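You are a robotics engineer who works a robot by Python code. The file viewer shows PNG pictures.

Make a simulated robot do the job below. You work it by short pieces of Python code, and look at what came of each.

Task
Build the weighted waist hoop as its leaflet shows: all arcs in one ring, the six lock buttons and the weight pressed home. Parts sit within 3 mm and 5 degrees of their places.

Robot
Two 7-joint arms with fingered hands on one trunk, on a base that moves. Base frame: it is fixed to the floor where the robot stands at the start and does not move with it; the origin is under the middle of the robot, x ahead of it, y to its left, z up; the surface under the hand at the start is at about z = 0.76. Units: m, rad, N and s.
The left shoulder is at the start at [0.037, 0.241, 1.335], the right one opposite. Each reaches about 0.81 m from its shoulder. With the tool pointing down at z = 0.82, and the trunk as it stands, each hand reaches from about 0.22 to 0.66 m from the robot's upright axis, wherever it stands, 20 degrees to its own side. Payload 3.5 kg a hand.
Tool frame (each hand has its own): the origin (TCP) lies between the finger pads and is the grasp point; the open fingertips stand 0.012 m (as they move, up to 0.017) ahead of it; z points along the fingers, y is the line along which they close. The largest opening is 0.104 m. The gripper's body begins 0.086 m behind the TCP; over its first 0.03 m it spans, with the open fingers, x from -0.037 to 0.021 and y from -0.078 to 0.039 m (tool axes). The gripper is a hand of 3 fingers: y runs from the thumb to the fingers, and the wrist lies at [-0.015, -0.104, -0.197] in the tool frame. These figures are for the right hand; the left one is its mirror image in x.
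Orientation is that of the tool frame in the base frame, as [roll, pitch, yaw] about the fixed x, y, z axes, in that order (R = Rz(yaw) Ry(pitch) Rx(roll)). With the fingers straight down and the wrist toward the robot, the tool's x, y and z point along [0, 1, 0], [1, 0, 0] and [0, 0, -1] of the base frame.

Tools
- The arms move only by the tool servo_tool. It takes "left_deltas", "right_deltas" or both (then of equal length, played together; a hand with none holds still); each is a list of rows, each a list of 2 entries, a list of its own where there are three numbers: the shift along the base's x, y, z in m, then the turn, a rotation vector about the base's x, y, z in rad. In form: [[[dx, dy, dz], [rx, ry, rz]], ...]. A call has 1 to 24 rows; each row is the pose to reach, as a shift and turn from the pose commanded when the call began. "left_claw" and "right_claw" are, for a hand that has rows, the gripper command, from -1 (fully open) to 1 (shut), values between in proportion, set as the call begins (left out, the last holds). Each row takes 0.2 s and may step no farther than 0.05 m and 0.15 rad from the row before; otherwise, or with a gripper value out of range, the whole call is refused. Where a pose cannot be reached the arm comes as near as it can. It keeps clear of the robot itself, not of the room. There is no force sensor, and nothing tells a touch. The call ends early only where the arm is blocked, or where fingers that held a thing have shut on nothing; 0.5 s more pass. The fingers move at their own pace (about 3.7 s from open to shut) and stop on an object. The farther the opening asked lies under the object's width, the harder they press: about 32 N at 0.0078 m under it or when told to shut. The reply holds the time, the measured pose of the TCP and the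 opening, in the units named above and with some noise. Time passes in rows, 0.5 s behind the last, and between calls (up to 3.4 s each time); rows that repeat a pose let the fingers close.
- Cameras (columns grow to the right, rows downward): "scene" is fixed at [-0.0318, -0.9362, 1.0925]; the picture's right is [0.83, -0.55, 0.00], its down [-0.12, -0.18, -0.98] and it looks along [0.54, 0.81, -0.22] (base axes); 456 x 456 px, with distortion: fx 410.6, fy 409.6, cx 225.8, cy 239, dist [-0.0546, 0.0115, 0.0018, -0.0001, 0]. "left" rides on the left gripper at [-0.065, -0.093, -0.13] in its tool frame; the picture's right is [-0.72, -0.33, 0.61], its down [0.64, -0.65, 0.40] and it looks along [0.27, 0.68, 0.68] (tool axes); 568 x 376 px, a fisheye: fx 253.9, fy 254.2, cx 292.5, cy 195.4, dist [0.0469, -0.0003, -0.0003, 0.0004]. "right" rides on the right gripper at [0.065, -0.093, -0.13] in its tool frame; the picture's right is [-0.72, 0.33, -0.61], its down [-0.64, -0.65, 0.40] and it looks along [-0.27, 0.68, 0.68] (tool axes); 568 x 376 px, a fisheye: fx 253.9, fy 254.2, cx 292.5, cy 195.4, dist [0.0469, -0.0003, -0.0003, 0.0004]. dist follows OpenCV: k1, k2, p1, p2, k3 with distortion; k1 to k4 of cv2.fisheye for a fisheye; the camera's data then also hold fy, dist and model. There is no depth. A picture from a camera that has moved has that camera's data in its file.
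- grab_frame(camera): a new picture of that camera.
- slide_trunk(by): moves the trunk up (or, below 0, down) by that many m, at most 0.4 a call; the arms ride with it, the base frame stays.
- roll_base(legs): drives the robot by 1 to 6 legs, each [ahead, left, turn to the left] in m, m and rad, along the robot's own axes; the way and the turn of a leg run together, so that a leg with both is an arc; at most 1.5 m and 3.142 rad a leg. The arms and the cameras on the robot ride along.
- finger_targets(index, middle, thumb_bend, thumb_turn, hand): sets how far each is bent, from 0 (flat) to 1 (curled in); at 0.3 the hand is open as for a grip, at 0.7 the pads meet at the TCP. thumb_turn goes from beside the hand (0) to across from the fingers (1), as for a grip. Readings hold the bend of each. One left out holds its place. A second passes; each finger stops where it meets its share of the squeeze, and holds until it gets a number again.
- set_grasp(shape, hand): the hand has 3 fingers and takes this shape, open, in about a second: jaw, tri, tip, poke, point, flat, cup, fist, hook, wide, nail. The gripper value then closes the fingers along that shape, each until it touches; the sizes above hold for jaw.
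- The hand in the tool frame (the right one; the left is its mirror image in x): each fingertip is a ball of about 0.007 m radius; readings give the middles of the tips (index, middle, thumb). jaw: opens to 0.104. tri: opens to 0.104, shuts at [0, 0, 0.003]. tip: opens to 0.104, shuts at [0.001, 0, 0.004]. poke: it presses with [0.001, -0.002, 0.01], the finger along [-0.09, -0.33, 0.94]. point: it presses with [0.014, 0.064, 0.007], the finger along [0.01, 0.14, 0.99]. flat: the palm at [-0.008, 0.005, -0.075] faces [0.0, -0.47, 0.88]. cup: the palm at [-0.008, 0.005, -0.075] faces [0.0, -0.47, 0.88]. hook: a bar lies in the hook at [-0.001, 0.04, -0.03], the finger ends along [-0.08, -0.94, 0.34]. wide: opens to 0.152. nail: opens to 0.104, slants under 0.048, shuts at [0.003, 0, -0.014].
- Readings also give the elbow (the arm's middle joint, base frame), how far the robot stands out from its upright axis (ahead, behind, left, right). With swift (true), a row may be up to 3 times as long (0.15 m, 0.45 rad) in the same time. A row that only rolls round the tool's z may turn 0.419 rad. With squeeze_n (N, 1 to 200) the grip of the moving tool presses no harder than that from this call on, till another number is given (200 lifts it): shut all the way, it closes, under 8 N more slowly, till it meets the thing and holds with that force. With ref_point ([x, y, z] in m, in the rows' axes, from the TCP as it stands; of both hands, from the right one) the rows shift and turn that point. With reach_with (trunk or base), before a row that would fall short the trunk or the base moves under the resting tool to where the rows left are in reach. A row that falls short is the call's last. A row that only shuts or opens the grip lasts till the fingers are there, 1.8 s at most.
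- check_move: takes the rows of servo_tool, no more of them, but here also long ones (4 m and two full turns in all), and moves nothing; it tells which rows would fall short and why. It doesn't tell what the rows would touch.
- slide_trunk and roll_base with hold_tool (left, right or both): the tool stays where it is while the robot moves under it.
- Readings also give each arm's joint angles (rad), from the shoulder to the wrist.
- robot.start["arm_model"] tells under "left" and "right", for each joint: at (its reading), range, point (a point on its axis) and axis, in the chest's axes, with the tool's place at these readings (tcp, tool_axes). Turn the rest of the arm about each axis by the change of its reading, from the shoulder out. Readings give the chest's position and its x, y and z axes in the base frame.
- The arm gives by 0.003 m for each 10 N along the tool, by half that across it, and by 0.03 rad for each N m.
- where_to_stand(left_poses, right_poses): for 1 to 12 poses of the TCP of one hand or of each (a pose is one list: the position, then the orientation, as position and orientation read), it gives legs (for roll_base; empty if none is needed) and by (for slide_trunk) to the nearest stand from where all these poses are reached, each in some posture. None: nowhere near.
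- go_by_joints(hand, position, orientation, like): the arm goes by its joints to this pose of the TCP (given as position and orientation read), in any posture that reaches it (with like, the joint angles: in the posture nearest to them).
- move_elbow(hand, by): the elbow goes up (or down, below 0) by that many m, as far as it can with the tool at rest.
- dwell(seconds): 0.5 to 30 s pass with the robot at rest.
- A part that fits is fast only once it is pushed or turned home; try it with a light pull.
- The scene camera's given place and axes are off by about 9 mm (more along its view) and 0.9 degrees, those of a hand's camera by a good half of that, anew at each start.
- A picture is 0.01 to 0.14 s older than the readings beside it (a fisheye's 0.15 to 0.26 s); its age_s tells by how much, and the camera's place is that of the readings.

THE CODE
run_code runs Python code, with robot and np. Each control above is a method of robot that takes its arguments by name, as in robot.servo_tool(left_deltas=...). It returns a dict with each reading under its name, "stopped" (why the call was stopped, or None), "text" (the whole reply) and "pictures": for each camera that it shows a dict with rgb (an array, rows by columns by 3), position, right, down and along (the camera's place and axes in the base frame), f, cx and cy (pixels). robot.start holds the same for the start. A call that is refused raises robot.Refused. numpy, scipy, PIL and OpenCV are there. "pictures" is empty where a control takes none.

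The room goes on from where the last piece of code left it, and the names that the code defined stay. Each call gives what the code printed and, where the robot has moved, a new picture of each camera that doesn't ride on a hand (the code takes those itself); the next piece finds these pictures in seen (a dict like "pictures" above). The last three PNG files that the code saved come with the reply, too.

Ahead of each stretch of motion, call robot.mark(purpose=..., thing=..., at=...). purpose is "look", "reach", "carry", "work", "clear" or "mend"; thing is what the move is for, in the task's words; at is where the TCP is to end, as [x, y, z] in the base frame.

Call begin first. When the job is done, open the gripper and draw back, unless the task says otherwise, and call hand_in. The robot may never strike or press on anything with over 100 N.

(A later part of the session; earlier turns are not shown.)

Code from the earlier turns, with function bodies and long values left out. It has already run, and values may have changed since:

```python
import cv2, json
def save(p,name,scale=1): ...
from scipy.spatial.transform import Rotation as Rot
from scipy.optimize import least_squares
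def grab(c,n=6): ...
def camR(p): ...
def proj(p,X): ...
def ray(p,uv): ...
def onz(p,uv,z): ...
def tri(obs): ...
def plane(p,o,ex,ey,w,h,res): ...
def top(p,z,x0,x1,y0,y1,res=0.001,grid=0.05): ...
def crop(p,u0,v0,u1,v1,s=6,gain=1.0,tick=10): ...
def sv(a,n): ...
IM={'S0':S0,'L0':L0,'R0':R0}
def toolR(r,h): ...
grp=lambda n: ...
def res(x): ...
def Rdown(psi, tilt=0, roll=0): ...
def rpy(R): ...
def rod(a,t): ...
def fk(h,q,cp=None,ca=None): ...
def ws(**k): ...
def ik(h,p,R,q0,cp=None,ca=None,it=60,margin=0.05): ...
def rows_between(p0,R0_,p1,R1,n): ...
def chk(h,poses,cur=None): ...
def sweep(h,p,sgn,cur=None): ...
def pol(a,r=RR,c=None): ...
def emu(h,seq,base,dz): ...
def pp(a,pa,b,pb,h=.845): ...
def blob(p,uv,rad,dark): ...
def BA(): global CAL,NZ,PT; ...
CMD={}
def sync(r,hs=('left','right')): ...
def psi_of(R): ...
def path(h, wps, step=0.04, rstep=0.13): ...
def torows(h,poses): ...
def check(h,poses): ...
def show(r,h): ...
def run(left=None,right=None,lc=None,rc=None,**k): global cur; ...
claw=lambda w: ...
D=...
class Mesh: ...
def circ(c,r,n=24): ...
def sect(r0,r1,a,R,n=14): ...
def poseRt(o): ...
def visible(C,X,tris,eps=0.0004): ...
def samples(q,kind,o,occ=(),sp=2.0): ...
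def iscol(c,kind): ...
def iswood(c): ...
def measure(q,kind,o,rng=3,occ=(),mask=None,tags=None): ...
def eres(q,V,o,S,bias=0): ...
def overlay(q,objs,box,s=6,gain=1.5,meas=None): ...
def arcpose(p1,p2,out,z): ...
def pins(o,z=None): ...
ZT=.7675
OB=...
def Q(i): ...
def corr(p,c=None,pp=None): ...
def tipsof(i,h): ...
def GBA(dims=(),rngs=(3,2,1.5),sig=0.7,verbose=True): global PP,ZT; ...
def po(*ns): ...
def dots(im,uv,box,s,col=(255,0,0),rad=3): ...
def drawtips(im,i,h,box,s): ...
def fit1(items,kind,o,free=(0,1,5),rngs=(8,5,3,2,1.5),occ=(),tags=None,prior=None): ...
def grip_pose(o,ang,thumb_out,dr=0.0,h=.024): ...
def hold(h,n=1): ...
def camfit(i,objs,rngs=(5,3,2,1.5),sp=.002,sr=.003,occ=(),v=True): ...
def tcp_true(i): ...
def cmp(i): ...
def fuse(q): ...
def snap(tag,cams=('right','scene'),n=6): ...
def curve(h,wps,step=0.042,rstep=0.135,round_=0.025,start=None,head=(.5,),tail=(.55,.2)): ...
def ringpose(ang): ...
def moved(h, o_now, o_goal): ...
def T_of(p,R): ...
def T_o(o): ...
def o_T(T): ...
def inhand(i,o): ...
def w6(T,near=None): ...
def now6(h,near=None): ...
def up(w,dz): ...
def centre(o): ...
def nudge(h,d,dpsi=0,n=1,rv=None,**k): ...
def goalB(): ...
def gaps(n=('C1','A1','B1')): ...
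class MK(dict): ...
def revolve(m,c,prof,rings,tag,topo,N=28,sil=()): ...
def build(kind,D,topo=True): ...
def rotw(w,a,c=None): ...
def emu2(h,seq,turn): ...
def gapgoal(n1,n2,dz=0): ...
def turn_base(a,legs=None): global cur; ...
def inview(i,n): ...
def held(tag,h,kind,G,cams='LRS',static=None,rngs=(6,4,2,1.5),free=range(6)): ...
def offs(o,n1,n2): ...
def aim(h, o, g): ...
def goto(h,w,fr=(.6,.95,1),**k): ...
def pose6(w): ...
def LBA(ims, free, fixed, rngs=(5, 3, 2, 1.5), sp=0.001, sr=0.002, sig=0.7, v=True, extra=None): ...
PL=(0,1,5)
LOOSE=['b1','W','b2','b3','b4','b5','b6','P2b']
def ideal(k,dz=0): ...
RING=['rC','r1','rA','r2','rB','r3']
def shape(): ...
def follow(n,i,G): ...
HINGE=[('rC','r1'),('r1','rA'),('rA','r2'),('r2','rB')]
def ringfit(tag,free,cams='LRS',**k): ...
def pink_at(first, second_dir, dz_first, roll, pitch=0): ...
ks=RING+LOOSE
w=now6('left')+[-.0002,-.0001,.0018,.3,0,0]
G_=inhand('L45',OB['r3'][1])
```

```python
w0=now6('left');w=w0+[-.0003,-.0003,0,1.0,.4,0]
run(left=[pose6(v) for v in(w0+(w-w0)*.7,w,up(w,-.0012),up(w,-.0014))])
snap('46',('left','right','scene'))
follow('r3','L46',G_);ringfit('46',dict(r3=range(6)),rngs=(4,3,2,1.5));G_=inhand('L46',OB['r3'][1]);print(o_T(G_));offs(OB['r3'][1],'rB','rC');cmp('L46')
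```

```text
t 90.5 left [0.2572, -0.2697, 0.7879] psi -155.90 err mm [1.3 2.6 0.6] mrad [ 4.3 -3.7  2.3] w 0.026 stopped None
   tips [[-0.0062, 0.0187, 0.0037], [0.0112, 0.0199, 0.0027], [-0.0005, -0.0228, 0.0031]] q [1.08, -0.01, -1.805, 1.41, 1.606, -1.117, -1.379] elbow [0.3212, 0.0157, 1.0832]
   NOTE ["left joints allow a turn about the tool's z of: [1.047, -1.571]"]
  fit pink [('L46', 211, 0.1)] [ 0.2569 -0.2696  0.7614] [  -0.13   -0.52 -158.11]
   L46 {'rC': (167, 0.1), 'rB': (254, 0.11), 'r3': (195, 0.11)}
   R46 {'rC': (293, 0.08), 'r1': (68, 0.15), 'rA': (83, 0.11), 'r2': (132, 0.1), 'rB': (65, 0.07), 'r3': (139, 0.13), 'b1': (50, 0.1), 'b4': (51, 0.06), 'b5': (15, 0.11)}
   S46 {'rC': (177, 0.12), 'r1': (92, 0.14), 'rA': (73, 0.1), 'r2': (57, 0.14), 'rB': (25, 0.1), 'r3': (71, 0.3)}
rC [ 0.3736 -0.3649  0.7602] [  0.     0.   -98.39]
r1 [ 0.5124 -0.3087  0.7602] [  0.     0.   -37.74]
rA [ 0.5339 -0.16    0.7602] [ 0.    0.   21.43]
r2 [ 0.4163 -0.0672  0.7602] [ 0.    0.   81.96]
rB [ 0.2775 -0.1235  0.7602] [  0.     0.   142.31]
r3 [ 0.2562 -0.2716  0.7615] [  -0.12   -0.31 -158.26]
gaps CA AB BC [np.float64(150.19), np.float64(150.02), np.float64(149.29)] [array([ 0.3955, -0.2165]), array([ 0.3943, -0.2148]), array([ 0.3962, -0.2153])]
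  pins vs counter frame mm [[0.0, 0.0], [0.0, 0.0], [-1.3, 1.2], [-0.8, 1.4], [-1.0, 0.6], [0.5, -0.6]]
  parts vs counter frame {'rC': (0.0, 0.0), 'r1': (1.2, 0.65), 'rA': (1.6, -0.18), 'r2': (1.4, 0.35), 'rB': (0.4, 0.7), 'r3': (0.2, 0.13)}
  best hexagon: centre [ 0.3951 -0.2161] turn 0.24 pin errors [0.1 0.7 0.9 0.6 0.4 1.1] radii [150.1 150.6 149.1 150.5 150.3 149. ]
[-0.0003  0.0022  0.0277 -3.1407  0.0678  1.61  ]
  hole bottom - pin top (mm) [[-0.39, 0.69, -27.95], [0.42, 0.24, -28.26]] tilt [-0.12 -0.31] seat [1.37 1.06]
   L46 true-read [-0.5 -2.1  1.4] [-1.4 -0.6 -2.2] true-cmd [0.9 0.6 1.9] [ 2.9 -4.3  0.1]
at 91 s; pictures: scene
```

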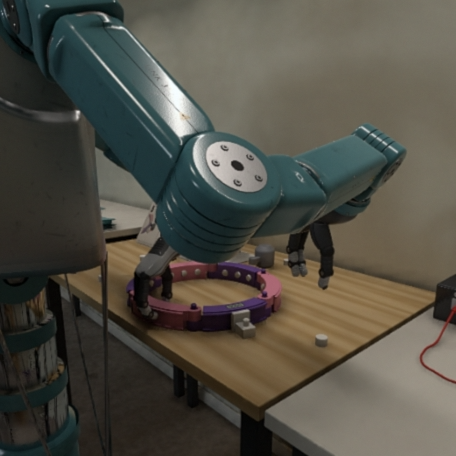

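```python
w0=now6('left')
robot.mark(purpose='clear',thing='pink arc',at=[float(w0[0]),float(w0[1]),.84])
run(left=hold('left'),lc=claw(.044))
def button_pose(h,xy,psi,z):
    R=Rdown(psi);p=np.r_[xy[:2],z]-R@[.002 if h=='left' else -.002,.0005,0];return np.r_[p,psi,0,0]
w=button_pose('left',OB['b5'][1],-125,ZT+.0135)
robot.mark(purpose='reach',thing='lock button',at=list(map(float,w[:3])))
run(left=curve('left',[up(w0,.06),(.285,-.11,.85,-140),up(w,.065),up(w,.028)],round_=[.02,.06,.025],tail=(.55,.2,.05)))
snap('47',('left','right','scene'))
OB['r3'][1][2:5]=[ZT,0,0];ringfit('47',dict(b5=(0,1)),rngs=(4,3,2,1.5));cmp('L47')
bx=(0,0,568,376);sv(drawtips(overlay(Q('L47'),[OB[k] for k in ks],bx,2.4,1.3),'L47','left',bx,2.4),'a.png')
```

```text
t 91.7 left [0.257, -0.2722, 0.7884] psi -155.90 err mm [1.1 0.1 1.1] mrad [ 4.3 -3.7  2.3] w 0.0438 stopped None
   tips [[-0.0064, 0.0293, 0.0031], [0.0105, 0.0295, 0.0035], [-0.0005, -0.0314, 0.0035]] q [1.079, -0.01, -1.805, 1.408, 1.604, -1.115, -1.379] elbow [0.3201, 0.0136, 1.0855]
   NOTE ["left joints allow a turn about the tool's z of: [1.047, -1.571]"]
t 94.4 left [0.2423, 0.0303, 0.8022] psi -125.18 err mm [0.6 1.5 0.5] mrad [ 3.9  4.6 -3.1] w 0.043 stopped None
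   tips [[-0.0064, 0.0293, 0.0031], [0.0105, 0.0295, 0.0035], [0.0003, -0.0297, 0.0028]] q [1.023, 1.115, -1.77, 2.023, 1.672, -0.867, -1.525] elbow [0.1961, 0.3047, 1.1539]
   NOTE ["left joints allow a turn about the tool's z of: [3.142, -0.698]"]
   L47 {'r1': (42, 0.16), 'rA': (63, 0.08), 'r2': (145, 0.13), 'rB': (63, 0.07), 'b5': (23, 0.09), 'b6': (86, 0.16)}
   R47 {'rC': (296, 0.07), 'r1': (67, 0.12), 'rA': (86, 0.1), 'r2': (133, 0.1), 'rB': (132, 0.07), 'r3': (152, 0.12), 'b5': (54, 0.07), 'b1': (50, 0.13), 'b4': (52, 0.04)}
   S47 {'rC': (177, 0.11), 'r1': (92, 0.15), 'rA': (77, 0.09), 'r2': (91, 0.14), 'rB': (72, 0.12), 'r3': (96, 0.13), 'b5': (34, 0.03)}
rC [ 0.3738 -0.3649  0.7602] [  0.     0.   -98.57]
r1 [ 0.5125 -0.3087  0.7602] [  0.     0.   -37.73]
rA [ 0.5341 -0.16    0.7602] [ 0.    0.   21.49]
r2 [ 0.4163 -0.0675  0.7602] [ 0.    0.   82.02]
rB [ 0.2777 -0.1234  0.7602] [  0.     0.   142.04]
r3 [ 0.2567 -0.2715  0.7602] [   0.      0.   -158.24]
b5 [0.2428 0.0274 0.7602] [ 0.    0.   -2.16]
gaps CA AB BC [np.float64(150.39), np.float64(149.67), np.float64(149.45)] [array([ 0.3961, -0.2165]), array([ 0.3945, -0.2149]), array([ 0.396 , -0.2157])]
  pins vs counter frame mm [[0.0, 0.0], [0.0, 0.0], [-1.6, 1.7], [-1.7, 1.7], [-1.6, 0.3], [-0.4, -0.7]]
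  parts vs counter frame {'rC': (0.0, 0.0), 'r1': (1.6, 0.83), 'rA': (2.4, 0.06), 'r2': (2.2, 0.59), 'rB': (1.2, 0.61), 'r3': (0.2, 0.33)}
  best hexagon: centre [ 0.3952 -0.2161] turn 0.39 pin errors [0.2 0.9 0.9 0.6 0.3 0.7] radii [149.8 150.8 149.1 150.4 150.1 149.3]
   L47 true-read [ 1.  -1.6  0.7] [-3.8 -1.2  2.8] true-cmd [ 1.7 -0.   1.2] [ 0.1  3.4 -0.3]
at 94 s; pictures: scene, a.png
```

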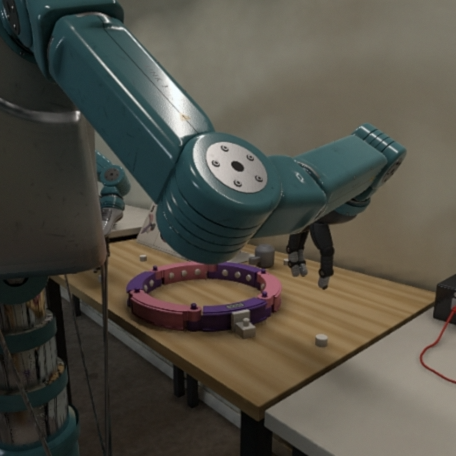

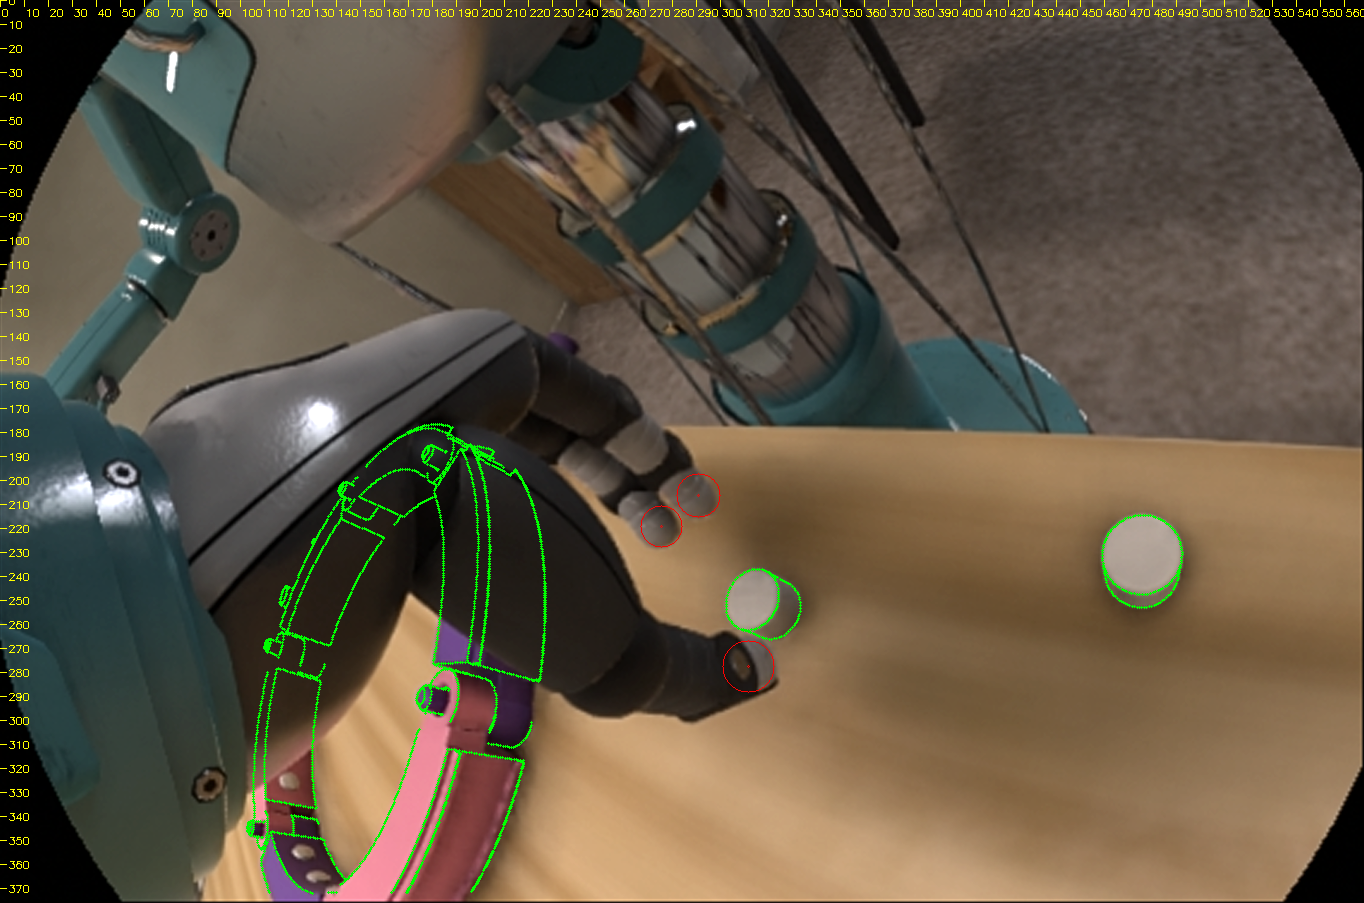

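```python
CMD['left'][0]=CMD['left'][0]+[.0005,.0005,.0009]
w=button_pose('left',OB['b5'][1],-125,ZT+.0135)
run(left=curve('left',[w],step=.02),lc=claw(.034))
run(left=hold('left'),lc=claw(.0125),squeeze_n=16)
snap('48',('left','right','scene'))
bx=(230,160,370,300);sv(np.hstack([crop(IM['L48'],*bx,6,2),drawtips(overlay(Q('L48'),[OB['b5']],bx,6,2),'L48','left',bx,6)]),'a.png')
sv(overlay(Q('R48'),[OB['b5']],(200,0,290,50),10,1.8),'b.png')
```

```text
t 95.5 left [0.2421, 0.0289, 0.7726] psi -125.18 err mm [ 0.6 -0.  -1.1] mrad [ 3.9  4.6 -3.1] w 0.0333 stopped None
   tips [[-0.0062, 0.0233, 0.0037], [0.0104, 0.0242, 0.0036], [0.0, -0.0254, 0.003]] q [0.965, 1.065, -1.775, 1.934, 1.669, -0.826, -1.58] elbow [0.1986, 0.2963, 1.1416]
   NOTE ["left joints allow a turn about the tool's z of: [3.142, -0.698]"]
t 96.9 left [0.2421, 0.0292, 0.7728] psi -125.18 err mm [ 0.6  0.3 -0.9] mrad [ 3.9  4.6 -3.1] w 0.0161 stopped None
   tips [[-0.0051, 0.0137, 0.0041], [0.0108, 0.0151, 0.0041], [-0.0004, -0.0133, 0.0013]] q [0.965, 1.066, -1.775, 1.936, 1.669, -0.826, -1.578] elbow [0.1986, 0.2963, 1.1416]
   NOTE ["left joints allow a turn about the tool's z of: [3.142, -0.698]"]
at 97 s; pictures: scene, a.png, b.png
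```

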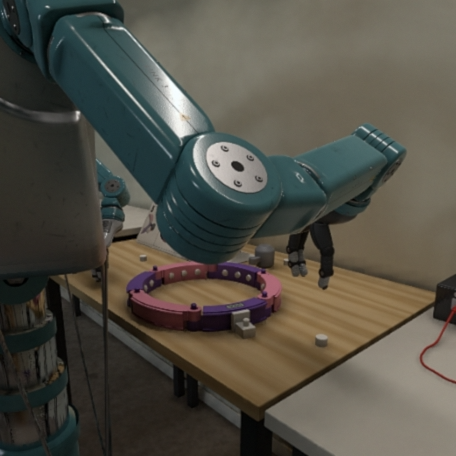

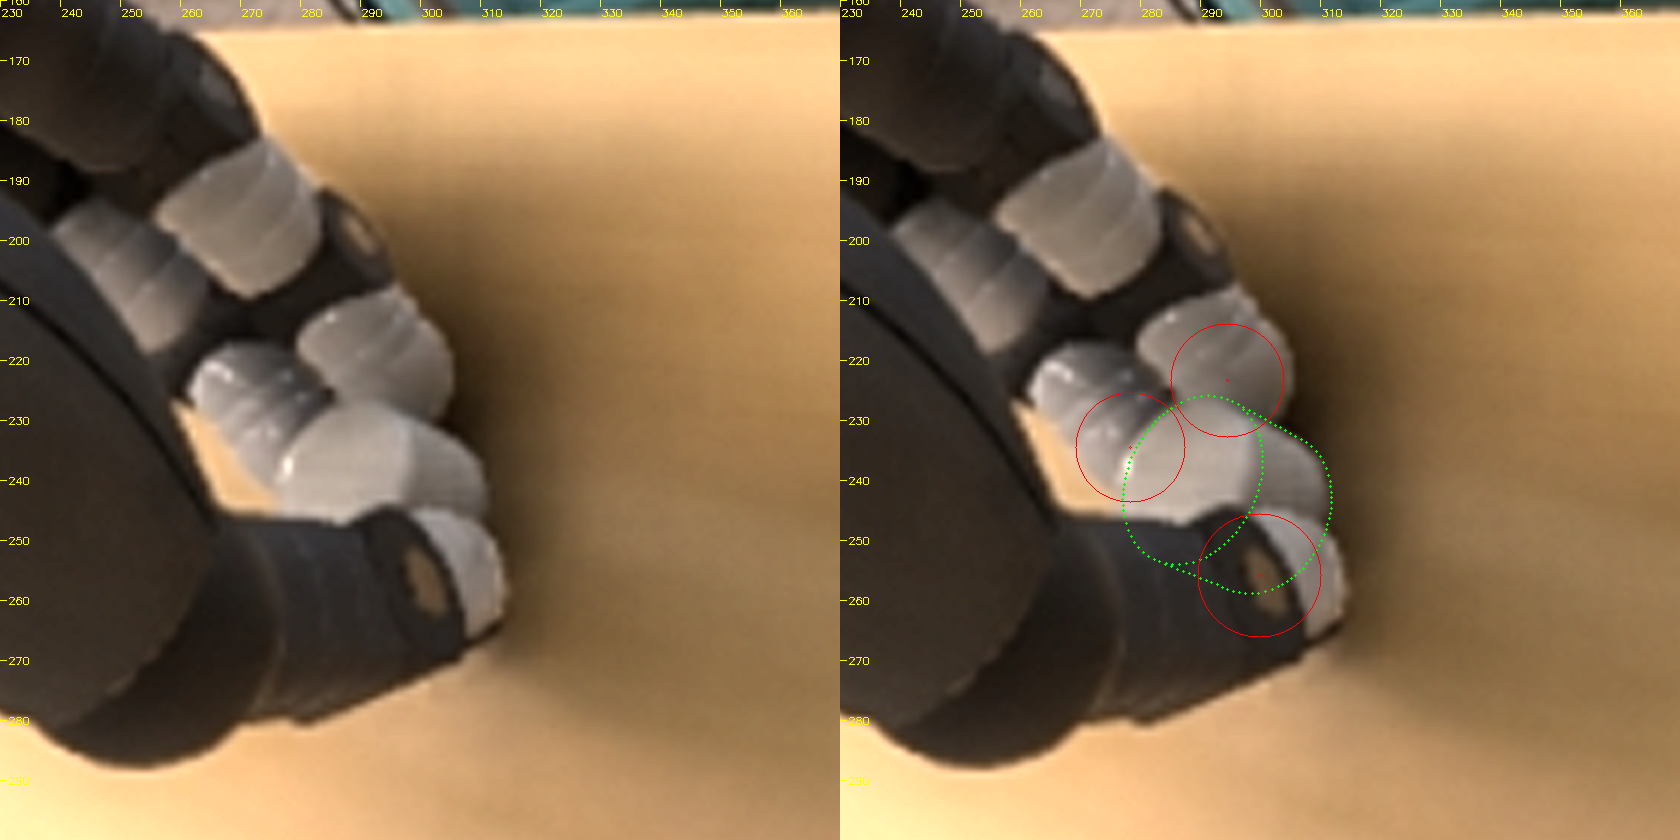

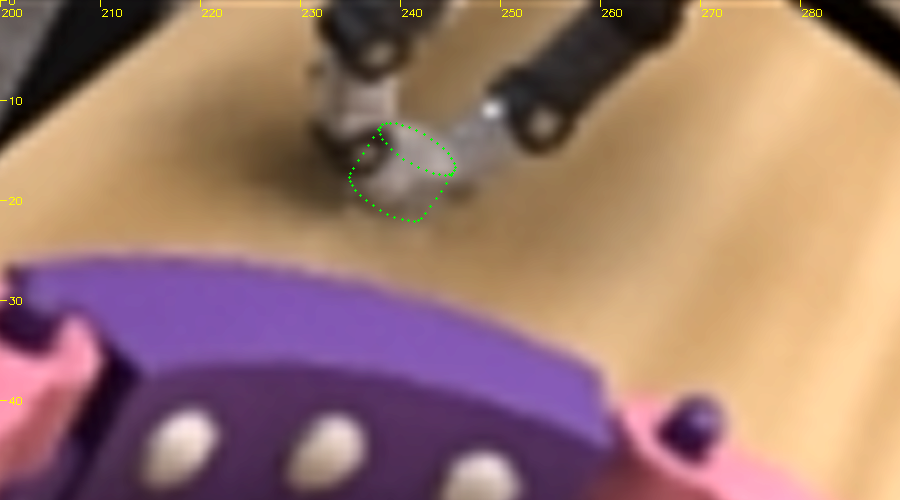

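```python
def measure_any(q,kind,o,rng,keep):
    S=samples(q,kind,o,sp=1.5);n=S['n'];uv=S['uv'];tn=np.c_[n[:,1],-n[:,0]];s=np.arange(-rng-2,rng+2.001,.25);pr=0
    for k in(-1,0,1):
        Pp=(uv[:,None]+s[None,:,None]*n[:,None]+k*tn[:,None]).astype(np.float32);pr=pr+cv2.remap(q['rgbf'].astype(np.float32),Pp[...,0],Pp[...,1],cv2.INTER_CUBIC)/3
    from scipy.ndimage import gaussian_filter1d as gf
    dp=gf(pr,1.6,axis=1,order=1,mode='nearest')*4;g=np.linalg.norm(dp,axis=2);ar=np.arange(len(uv))
    pk=(g>=np.roll(g,1,1))&(g>=np.roll(g,-1,1))&(np.abs(s)<=rng)
    sc=np.where(pk,g*np.exp(-.5*(s/(rng*.7))**2),0);k=sc.argmax(1).clip(1,len(s)-2)
    a,b,c=g[ar,k-1],g[ar,k],g[ar,k+1];off=s[k]+.25*np.clip(.5*(a-c)/(a-2*b+c-1e-9),-1,1)
    S['W']=np.sqrt(S['W'])*np.clip(b/12,.3,1);S['m']=uv+off[:,None]*n;S['pol']=np.zeros(len(uv))
    ok=(sc[ar,k]>0)&(b>3)&keep(S['m'])&keep(uv);return {k_:v[ok] for k_,v in S.items()}
def thumbkeep(i):
    h=IM[i]['cam'];t=proj(Q(i),(T_of(*tcp_true(i))@np.r_[IM[i]['read'][h+'_fingertips'][2],1])[:3])
    return lambda u:u[:,1]<min(t[1]-12.5,VCUT[h])
VCUT={'left':243.5,'right':246}
def btnfit(i,G0,sz=.0007,rngs=(4,3,2,1.5)):
    q=Q(i);Th=T_of(*tcp_true(i));V=build('button',D,False).V;x=np.zeros(5);keep=thumbkeep(i);Tm=T_of([0,0,.009],np.eye(3))
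    Gx=lambda x:G0@Tm@T_of(x[:3],Rot.from_rotvec([x[3],x[4],0]).as_matrix())@np.linalg.inv(Tm)
    for rng in rngs:
        S=measure_any(q,'button',o_T(Th@Gx(x)),rng,keep)
        for it in range(2):
            w=1/np.sqrt(1+(eres(q,V,o_T(Th@Gx(x)),S)/(rng/(1.5 if it==0 else 4)))**2)
            x=least_squares(lambda x:np.r_[eres(q,V,o_T(Th@Gx(x)),S)*w/.5,x/[.002,.002,sz,.08,.08]],x,x_scale=[1e-3]*3+[.05]*2).x
    G=Gx(x);o=o_T(Th@G)
    print('  button in hand: base',np.round(G[:3,3]*1e3,1),'axis tilt deg',np.round(np.degrees(G[:2,2]),1),'n',len(S['I']),'res %.2f'%np.median(np.abs(eres(q,V,o,S))))
    return o,G,S
def pinpos(k):
    n,j=[('rC',0),('rC',1),('rA',0),('rA',1),('rB',0),('rB',1)][k];return pins(OB[n][1])[j]
def boff(o,k):
    T=T_o(o);print('  button base - pin top mm',np.round((o[:3]-pinpos(k))*1e3,2),'over seat %.2f'%((o[2]-ZT-D['Hp'])*1e3),'axis deg',np.round(np.degrees(T[:2,2]),1),'top - pin axis',np.round(((T@[0,0,D['hb'],1])[:2]-pinpos(k)[:2])*1e3,2))
def bview(i,o,S=None,s=6,g=2):
    bx=(230,170,360,290) if IM[i]['cam']=='left' else (215,175,345,295)
    return np.hstack([crop(IM[i],*bx,s,g),overlay(Q(i),[('button',o)]+[OB[n] for n in RING],bx,s,g,meas=[S] if S else None)])
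def bgoal(o,k,dz,level=1.0):
    R=poseRt(o)[0];ax=np.cross(R[:,2],[0,0,1]);R2=Rot.from_rotvec(ax*level).as_matrix()@R
    return o_T(T_of(pinpos(k)+[0,0,dz],R2))
LOOSE.remove('b5')
LBA(['L48','R48'],{},RING+LOOSE,v=False);cmp('L48')
o,G_,S=btnfit('L48',inhand('L48',OB['b5'][1]),sz=.0004);print(o[:3])
g=bgoal(o,5,.005,0);g=o_T(T_of(g[:3],Rot.from_euler('z',-10,degrees=True).as_matrix()@poseRt(g)[0]))
w=w6(T_o(g)@np.linalg.inv(G_),-135);w[4:]=0;w0=now6('left');print(w)
robot.mark(purpose='carry',thing='lock button',at=[float(w[0]),float(w[1]),.813])
run(left=curve('left',[up(w0,.07),up(w,.015),w],round_=[.03,.012],tail=(.5,.15,.03)))
snap('49',('left','right','scene'))
ringfit('49',{},v=False);cmp('L49')
o,G_,S=btnfit('L49',G_);boff(o,5)
sv(bview('L49',o,S),'a.png');sv(np.hstack([overlay(Q('R49'),[('button',o)],(180,0,250,60),10,1.8),overlay(Q('S49'),[('button',o)],(105,250,175,310),10,1.8)]),'b.png')
```

```text
L48 true-read [-0.4 -0.5  0.6] [-2.8 -1.6  1.9] true-cmd [ 0.2 -0.2 -0.3] [ 1.1  2.9 -1.2]
  button in hand: base [ 2.4  1.2 13. ] axis tilt deg [2.2 1.9] n 47 res 0.22
[0.2429 0.0264 0.7603]
[   0.2466   -0.1924    0.8278 -135.0704    0.        0.    ]
t 99.3 left [0.2452, -0.1911, 0.8277] psi -135.21 err mm [-1.4  1.3 -0.1] mrad [ 2.4  1.8 -2.4] w 0.0155 stopped None
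   tips [[-0.0064, 0.0124, 0.0033], [0.0108, 0.0151, 0.0041], [-0.0005, -0.0157, 0.0034]] q [1.087, 0.415, -1.744, 1.892, 1.473, -0.97, -0.997] elbow [0.3112, 0.142, 1.0919]
   NOTE ["left joints allow a turn about the tool's z of: [2.618, -1.047]"]
gaps CA AB BC [np.float64(150.19), np.float64(149.75), np.float64(149.52)] [array([ 0.3962, -0.2165]), array([ 0.3945, -0.2147]), array([ 0.3963, -0.2154])]
  pins vs counter frame mm [[0.0, 0.0], [0.0, 0.0], [-1.8, 1.6], [-1.7, 1.7], [-1.6, 0.5], [-0.2, -0.6]]
  parts vs counter frame {'rC': (0.0, 0.0), 'r1': (1.6, 0.88), 'rA': (2.4, -0.05), 'r2': (2.1, 0.48), 'rB': (1.1, 0.66), 'r3': (0.1, 0.38)}
  best hexagon: centre [ 0.3954 -0.216 ] turn 0.36 pin errors [0.1 0.9 1.1 0.6 0.3 0.8] radii [149.9 150.8 148.9 150.4 150.2 149.2]
   L49 true-read [1.4 0.2 0.4] [-1.7  0.4  0.8] true-cmd [-0.   1.4  0.4] [ 0.8  2.2 -1.6]
  button in hand: base [ 1.9  0.7 12.7] axis tilt deg [ 5.1 -1.5] n 47 res 0.23
  button base - pin top mm [-0.33  1.86  5.7 ] over seat 15.64 axis deg [ 4.8 -2.6] top - pin axis [0.84 1.23]
at 99 s; pictures: scene, a.png, b.png
```

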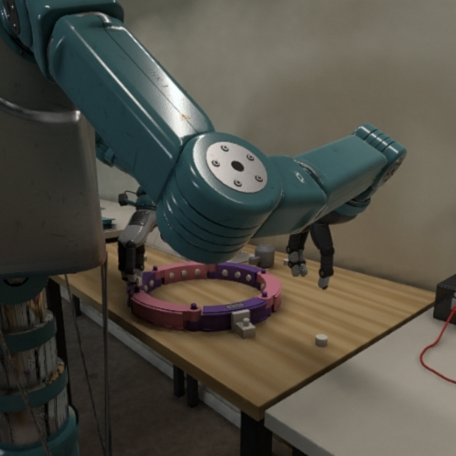

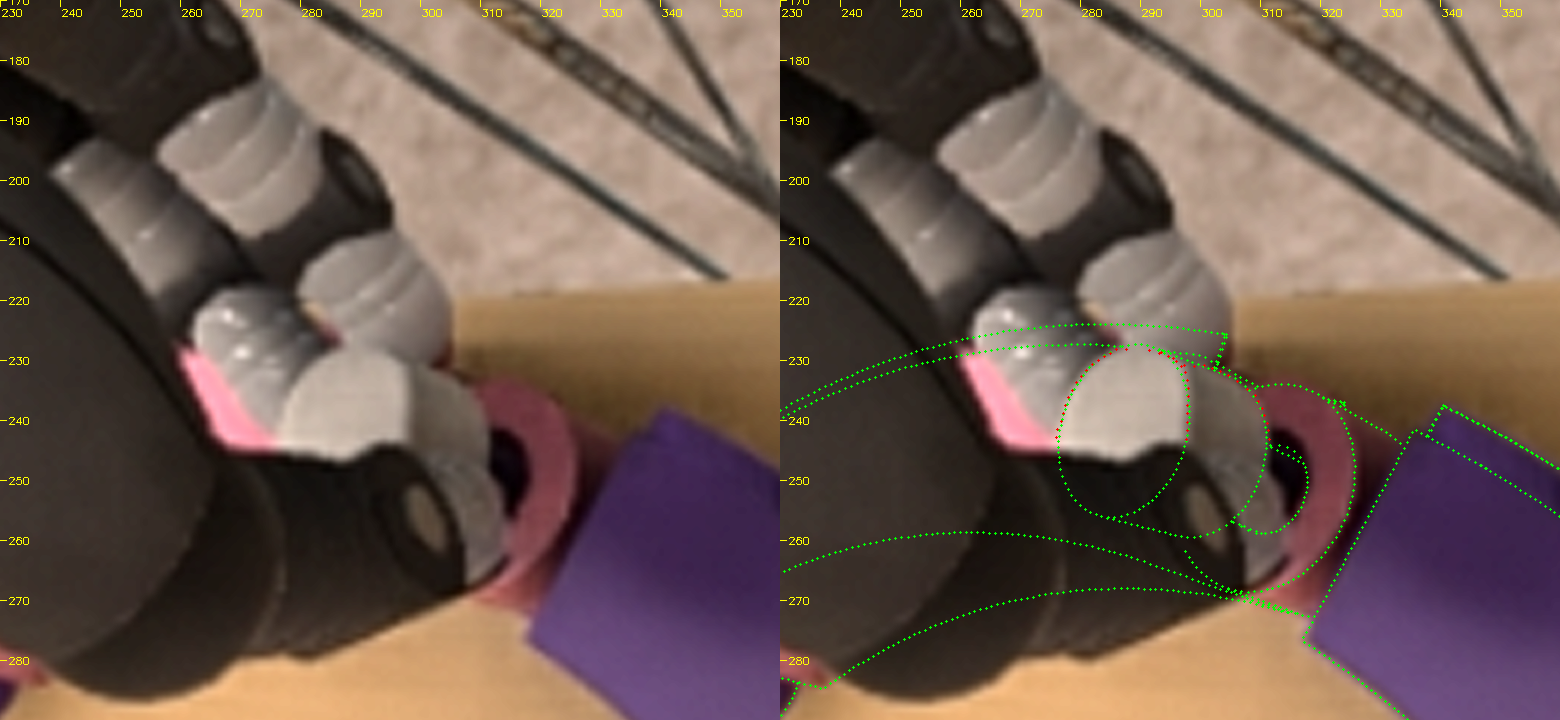

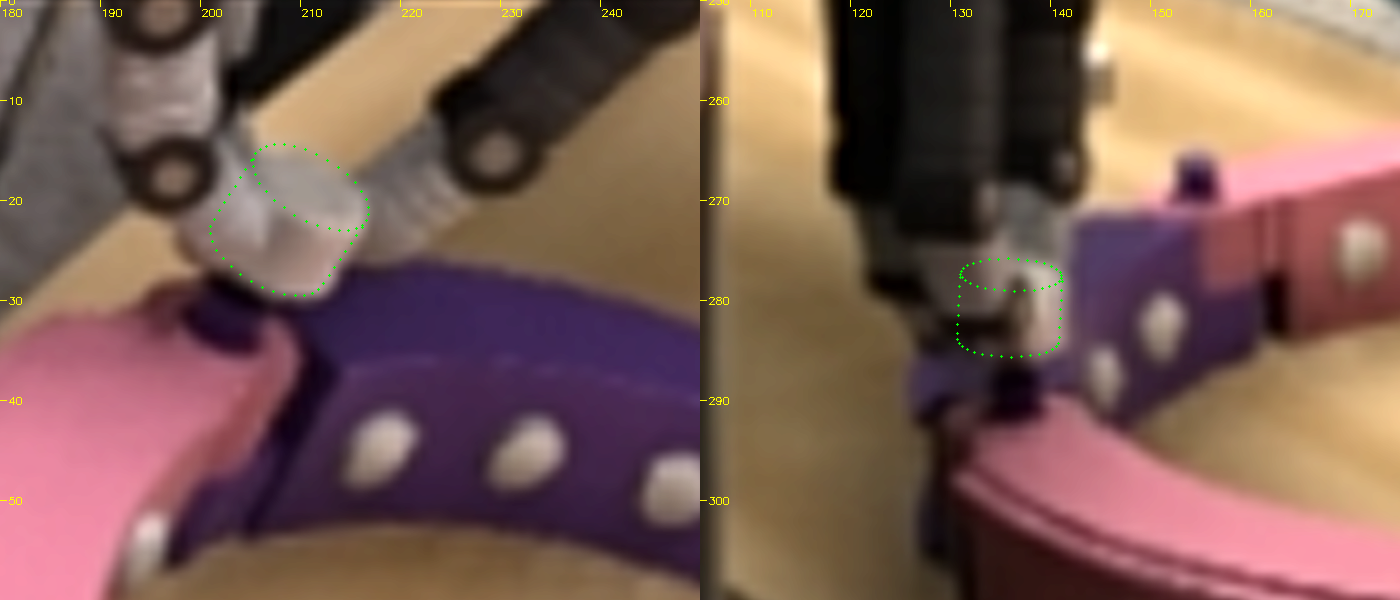

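```python
w=aim('left',o,bgoal(o,5,.002,.5));w0=now6('left',w[3]);print(w-w0)
robot.mark(purpose='work',thing='lock button',at=[float(w[0]),float(w[1]),.812])
run(left=[pose6(v) for v in(w0+(w-w0)*.75,w,up(w,-.003),up(w,-.006),up(w,-.009),up(w,-.0112),up(w,-.0115))])
snap('50',('left','right','scene'))
ringfit('50',{},v=False);cmp('L50')
o,G2,S=btnfit('L50',G_,sz=.002);boff(o,5)
sv(bview('L50',o,S),'a.png');sv(np.hstack([overlay(Q('R50'),[('button',o)],(180,0,250,60),10,1.8),overlay(Q('S50'),[('button',o)],(105,250,175,310),10,1.8)]),'b.png')
```

```text
[-0.0002 -0.0016 -0.0038  0.0177 -0.7796  2.5963]
t 101.2 left [0.2468, -0.1927, 0.8133] psi -135.11 err mm [0.3 1.3 0.8] mrad [ 2.3 -0.5 -1. ] w 0.0155 stopped None
   tips [[-0.0064, 0.0124, 0.0033], [0.0101, 0.0145, 0.0038], [-0.0014, -0.0155, 0.0022]] q [1.058, 0.419, -1.761, 1.89, 1.398, -0.925, -1.002] elbow [0.307, 0.1432, 1.085]
   NOTE ["left joints allow a turn about the tool's z of: [2.618, -1.222]"]
gaps CA AB BC [np.float64(150.19), np.float64(149.89), np.float64(149.16)] [array([ 0.3961, -0.2165]), array([ 0.3945, -0.2149]), array([ 0.3968, -0.215 ])]
  pins vs counter frame mm [[0.0, 0.0], [0.0, 0.0], [-1.6, 1.5], [-1.5, 1.6], [-1.5, 0.7], [0.3, -0.8]]
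  parts vs counter frame {'rC': (0.0, 0.0), 'r1': (1.5, 0.77), 'rA': (2.2, -0.04), 'r2': (2.0, 0.37), 'rB': (0.9, 0.89), 'r3': (0.4, 0.07)}
  best hexagon: centre [ 0.3954 -0.216 ] turn 0.34 pin errors [0.1 0.8 1.  0.5 0.5 1.2] radii [149.9 150.7 149.  150.3 150.5 148.8]
   L50 true-read [-0.3 -0.4 -0.1] [-4.5 -1.5 -1.3] true-cmd [0.  0.9 0.7] [-2.1 -2.  -2.3]
  button in hand: base [ 1.7  0.5 11.7] axis tilt deg [ 5.8 -2.2] n 48 res 0.19
  button base - pin top mm [-0.3   0.02 -8.15] over seat 1.79 axis deg [ 3.1 -1.2] top - pin axis [ 0.47 -0.27]
at 101 s; pictures: scene, a.png, b.png
```

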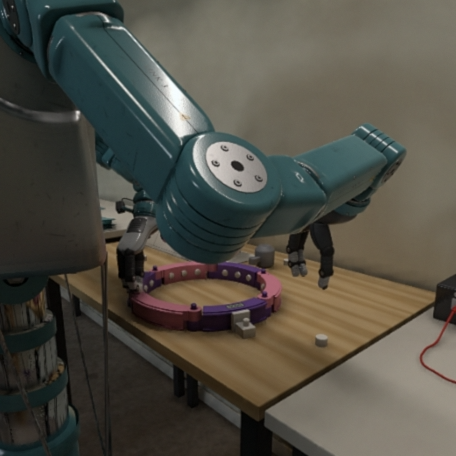

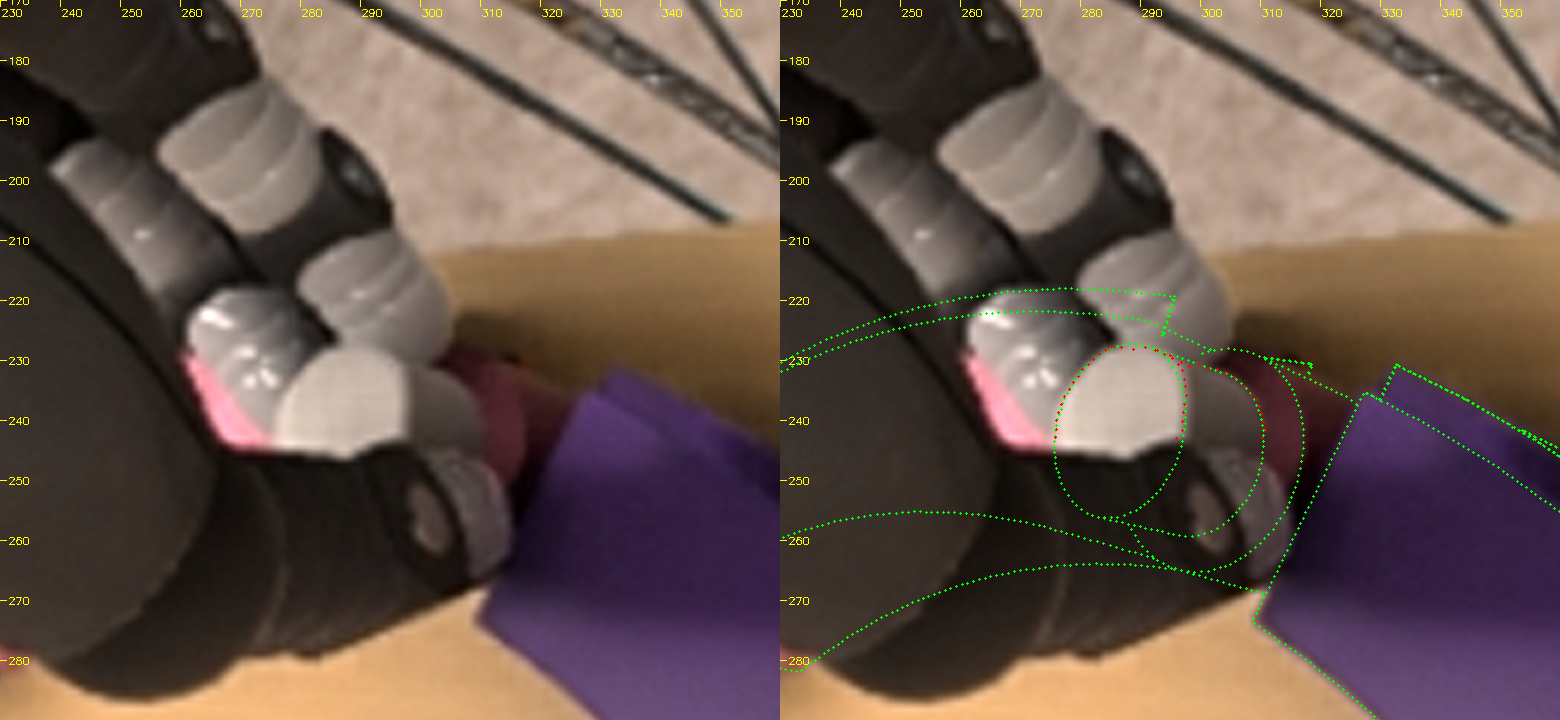

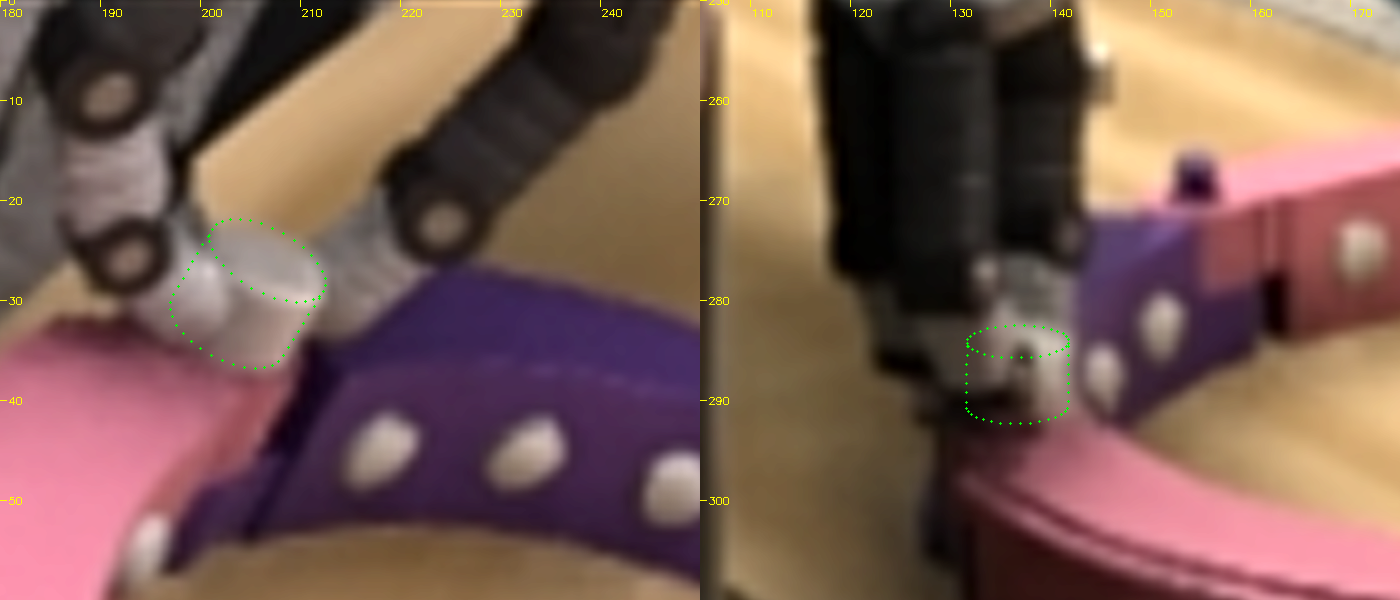

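```python
w=now6('left');wseat=w.copy()
run(left=[pose6(up(w,-d)) for d in(.002,.004,.006,.0062)])
snap('51',('left','right','scene'))
ringfit('51',{},v=False);cmp('L51')
o,G2,S=btnfit('L51',G2,sz=.002);boff(o,5)
sv(bview('L51',o,S),'a.png');sv(np.hstack([crop(IM['R50'],180,0,230,60,10,1.8),crop(IM['R51'],180,0,230,60,10,1.8),overlay(Q('S51'),[('button',o)],(115,250,165,310),10,1.8)]),'b.png')
```

```text
t 102.2 left [0.2458, -0.1933, 0.8117] psi -135.11 err mm [-0.7  0.7  5.4] mrad [-1.2 -1.2 -1.1] w 0.0169 stopped None
   tips [[-0.006, 0.0118, 0.003], [0.0108, 0.0137, 0.0031], [-0.0014, -0.0155, 0.0022]] q [1.054, 0.417, -1.761, 1.883, 1.396, -0.923, -1.007] elbow [0.307, 0.1438, 1.0843]
   NOTE ["left joints allow a turn about the tool's z of: [2.618, -1.396]"]
gaps CA AB BC [np.float64(150.25), np.float64(149.98), np.float64(149.23)] [array([ 0.396 , -0.2165]), array([ 0.3945, -0.2146]), array([ 0.3967, -0.215 ])]
  pins vs counter frame mm [[0.0, 0.0], [0.0, 0.0], [-1.5, 1.5], [-1.1, 1.6], [-1.2, 0.7], [0.5, -0.7]]
  parts vs counter frame {'rC': (0.0, 0.0), 'r1': (1.4, 0.72), 'rA': (2.0, -0.15), 'r2': (1.7, 0.41), 'rB': (0.6, 0.81), 'r3': (0.5, -0.07)}
  best hexagon: centre [ 0.3954 -0.216 ] turn 0.29 pin errors [0.1 0.8 1.1 0.6 0.4 1.2] radii [150.1 150.7 148.9 150.5 150.4 148.8]
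   L51 true-read [ 0.4 -0.6 -0.2] [-2.7 -1.6 -0.7] true-cmd [-0.3  0.1  5.2] [-3.9 -2.7 -1.7]
  button in hand: base [ 1.1 -0.2 11. ] axis tilt deg [ 5.9 -2.3] n 49 res 0.18
  button base - pin top mm [-0.54  0.08 -9.16] over seat 0.79 axis deg [ 3.2 -1.1] top - pin axis [ 0.25 -0.18]
at 102 s; pictures: scene, a.png, b.png
```

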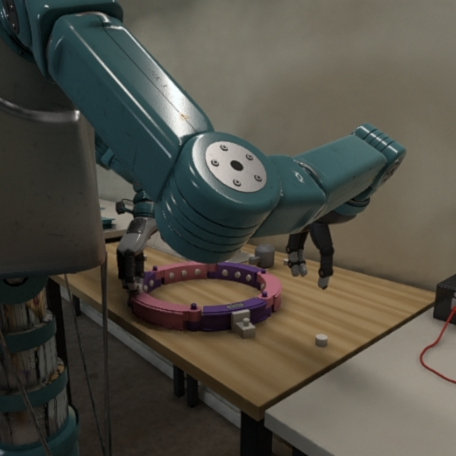

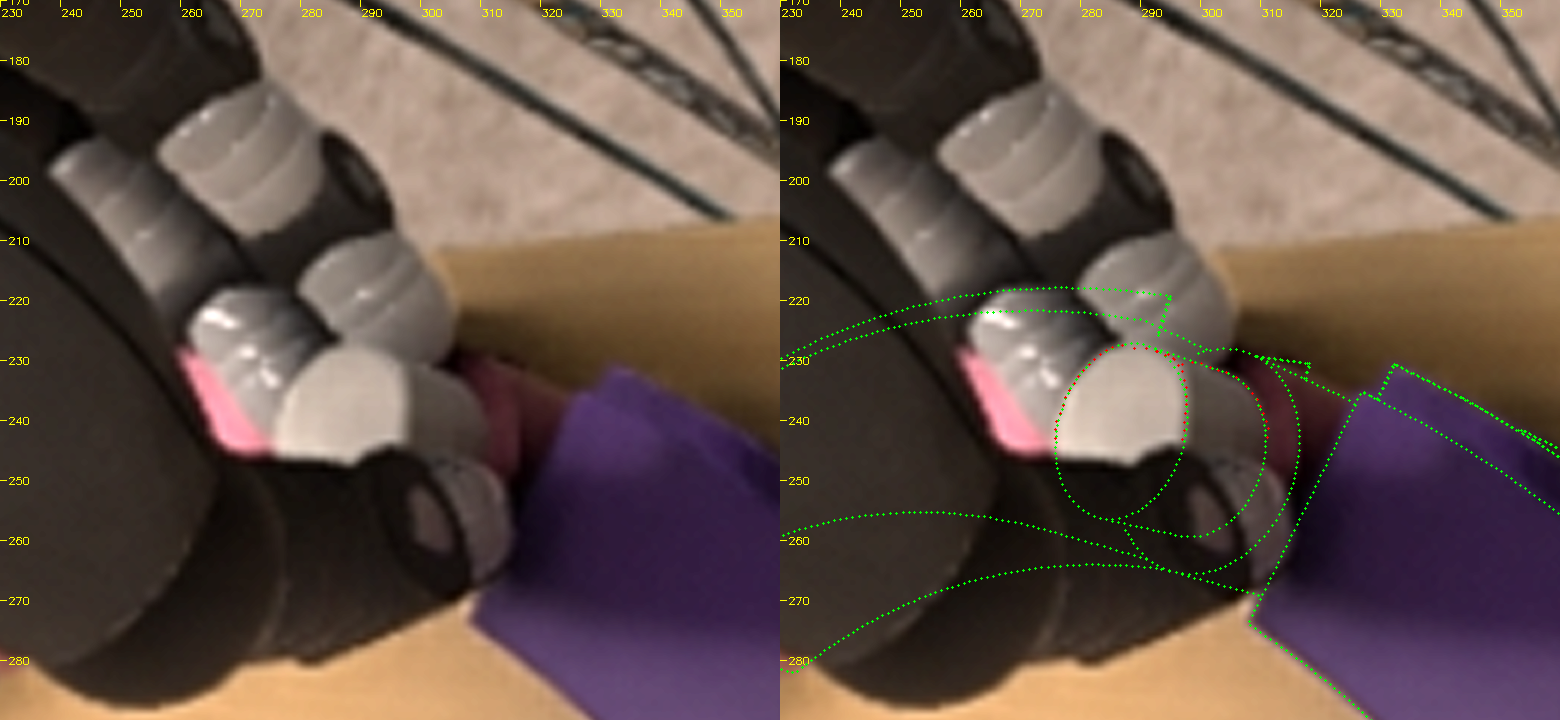

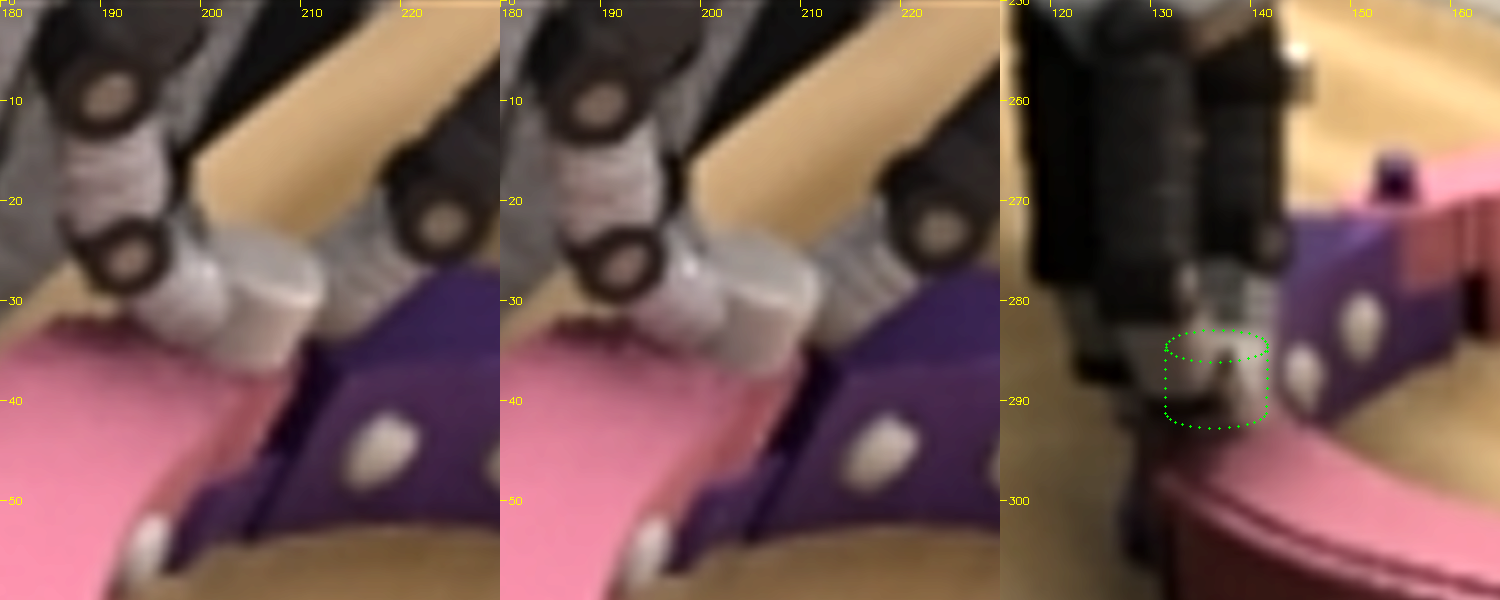

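```python
run(left=[pose6(up(wseat,d)) for d in(-.002,.002,.0038,.004)])
snap('52',('left','right','scene'))
def lifted(tag,ns,cams='LRS'):
    keep={n:(OB[n][0],OB[n][1].copy()) for n in RING}
    LBA([c+tag for c in cams],{**{n:PL for n in RING},**{n:range(6) for n in ns}},LOOSE,rngs=(4,3,2,1.5),v=False,extra=[(lambda a,b:(pins(a,.03)[1]-pins(b,.03)[0])[:2]/.0004,x) for x in HINGE])
    print('  ends over the table mm',{n:np.round((pins(OB[n][1],0)[:,2]-ZT)*1e3,1).tolist() for n in ns});OB.update(keep)
lifted('51',['rB','r3']);lifted('52',['rB','r3']);cmp('L52')
o,G3,S=btnfit('L52',G2,sz=.002);boff(o,5)
sv(bview('L52',o,S),'a.png');sv(np.hstack([crop(IM['R51'],170,0,240,80,10,2.2),crop(IM['R52'],170,0,240,80,10,2.2)]),'b.png')
```

```text
t 103.5 left [0.2462, -0.1935, 0.8154] psi -135.17 err mm [-0.3  0.5 -1.1] mrad [ 0.9 -1.9 -2. ] w 0.0145 stopped None
   tips [[-0.0055, 0.0131, 0.004], [0.0114, 0.0137, 0.0038], [-0.001, -0.0151, 0.0028]] q [1.059, 0.422, -1.758, 1.897, 1.396, -0.929, -0.997] elbow [0.3046, 0.1431, 1.0855]
   NOTE ["left joints allow a turn about the tool's z of: [2.443, -1.222]"]
  ends over the table mm {'rB': [-0.0, 0.8], 'r3': [0.3, 0.1]}
  ends over the table mm {'rB': [0.1, 2.6], 'r3': [2.4, -0.0]}
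   L52 true-read [-0.2  0.4 -0.2] [-1.6  0.7 -0. ] true-cmd [-0.5  0.8 -1.3] [-0.7 -1.2 -2. ]
  button in hand: base [ 1.2 -0.6 11.3] axis tilt deg [ 6.2 -3.2] n 45 res 0.19
  button base - pin top mm [-0.33  1.13 -5.8 ] over seat 4.15 axis deg [ 4.3 -0.8] top - pin axis [0.71 0.93]
at 104 s; pictures: scene, a.png, b.png
```

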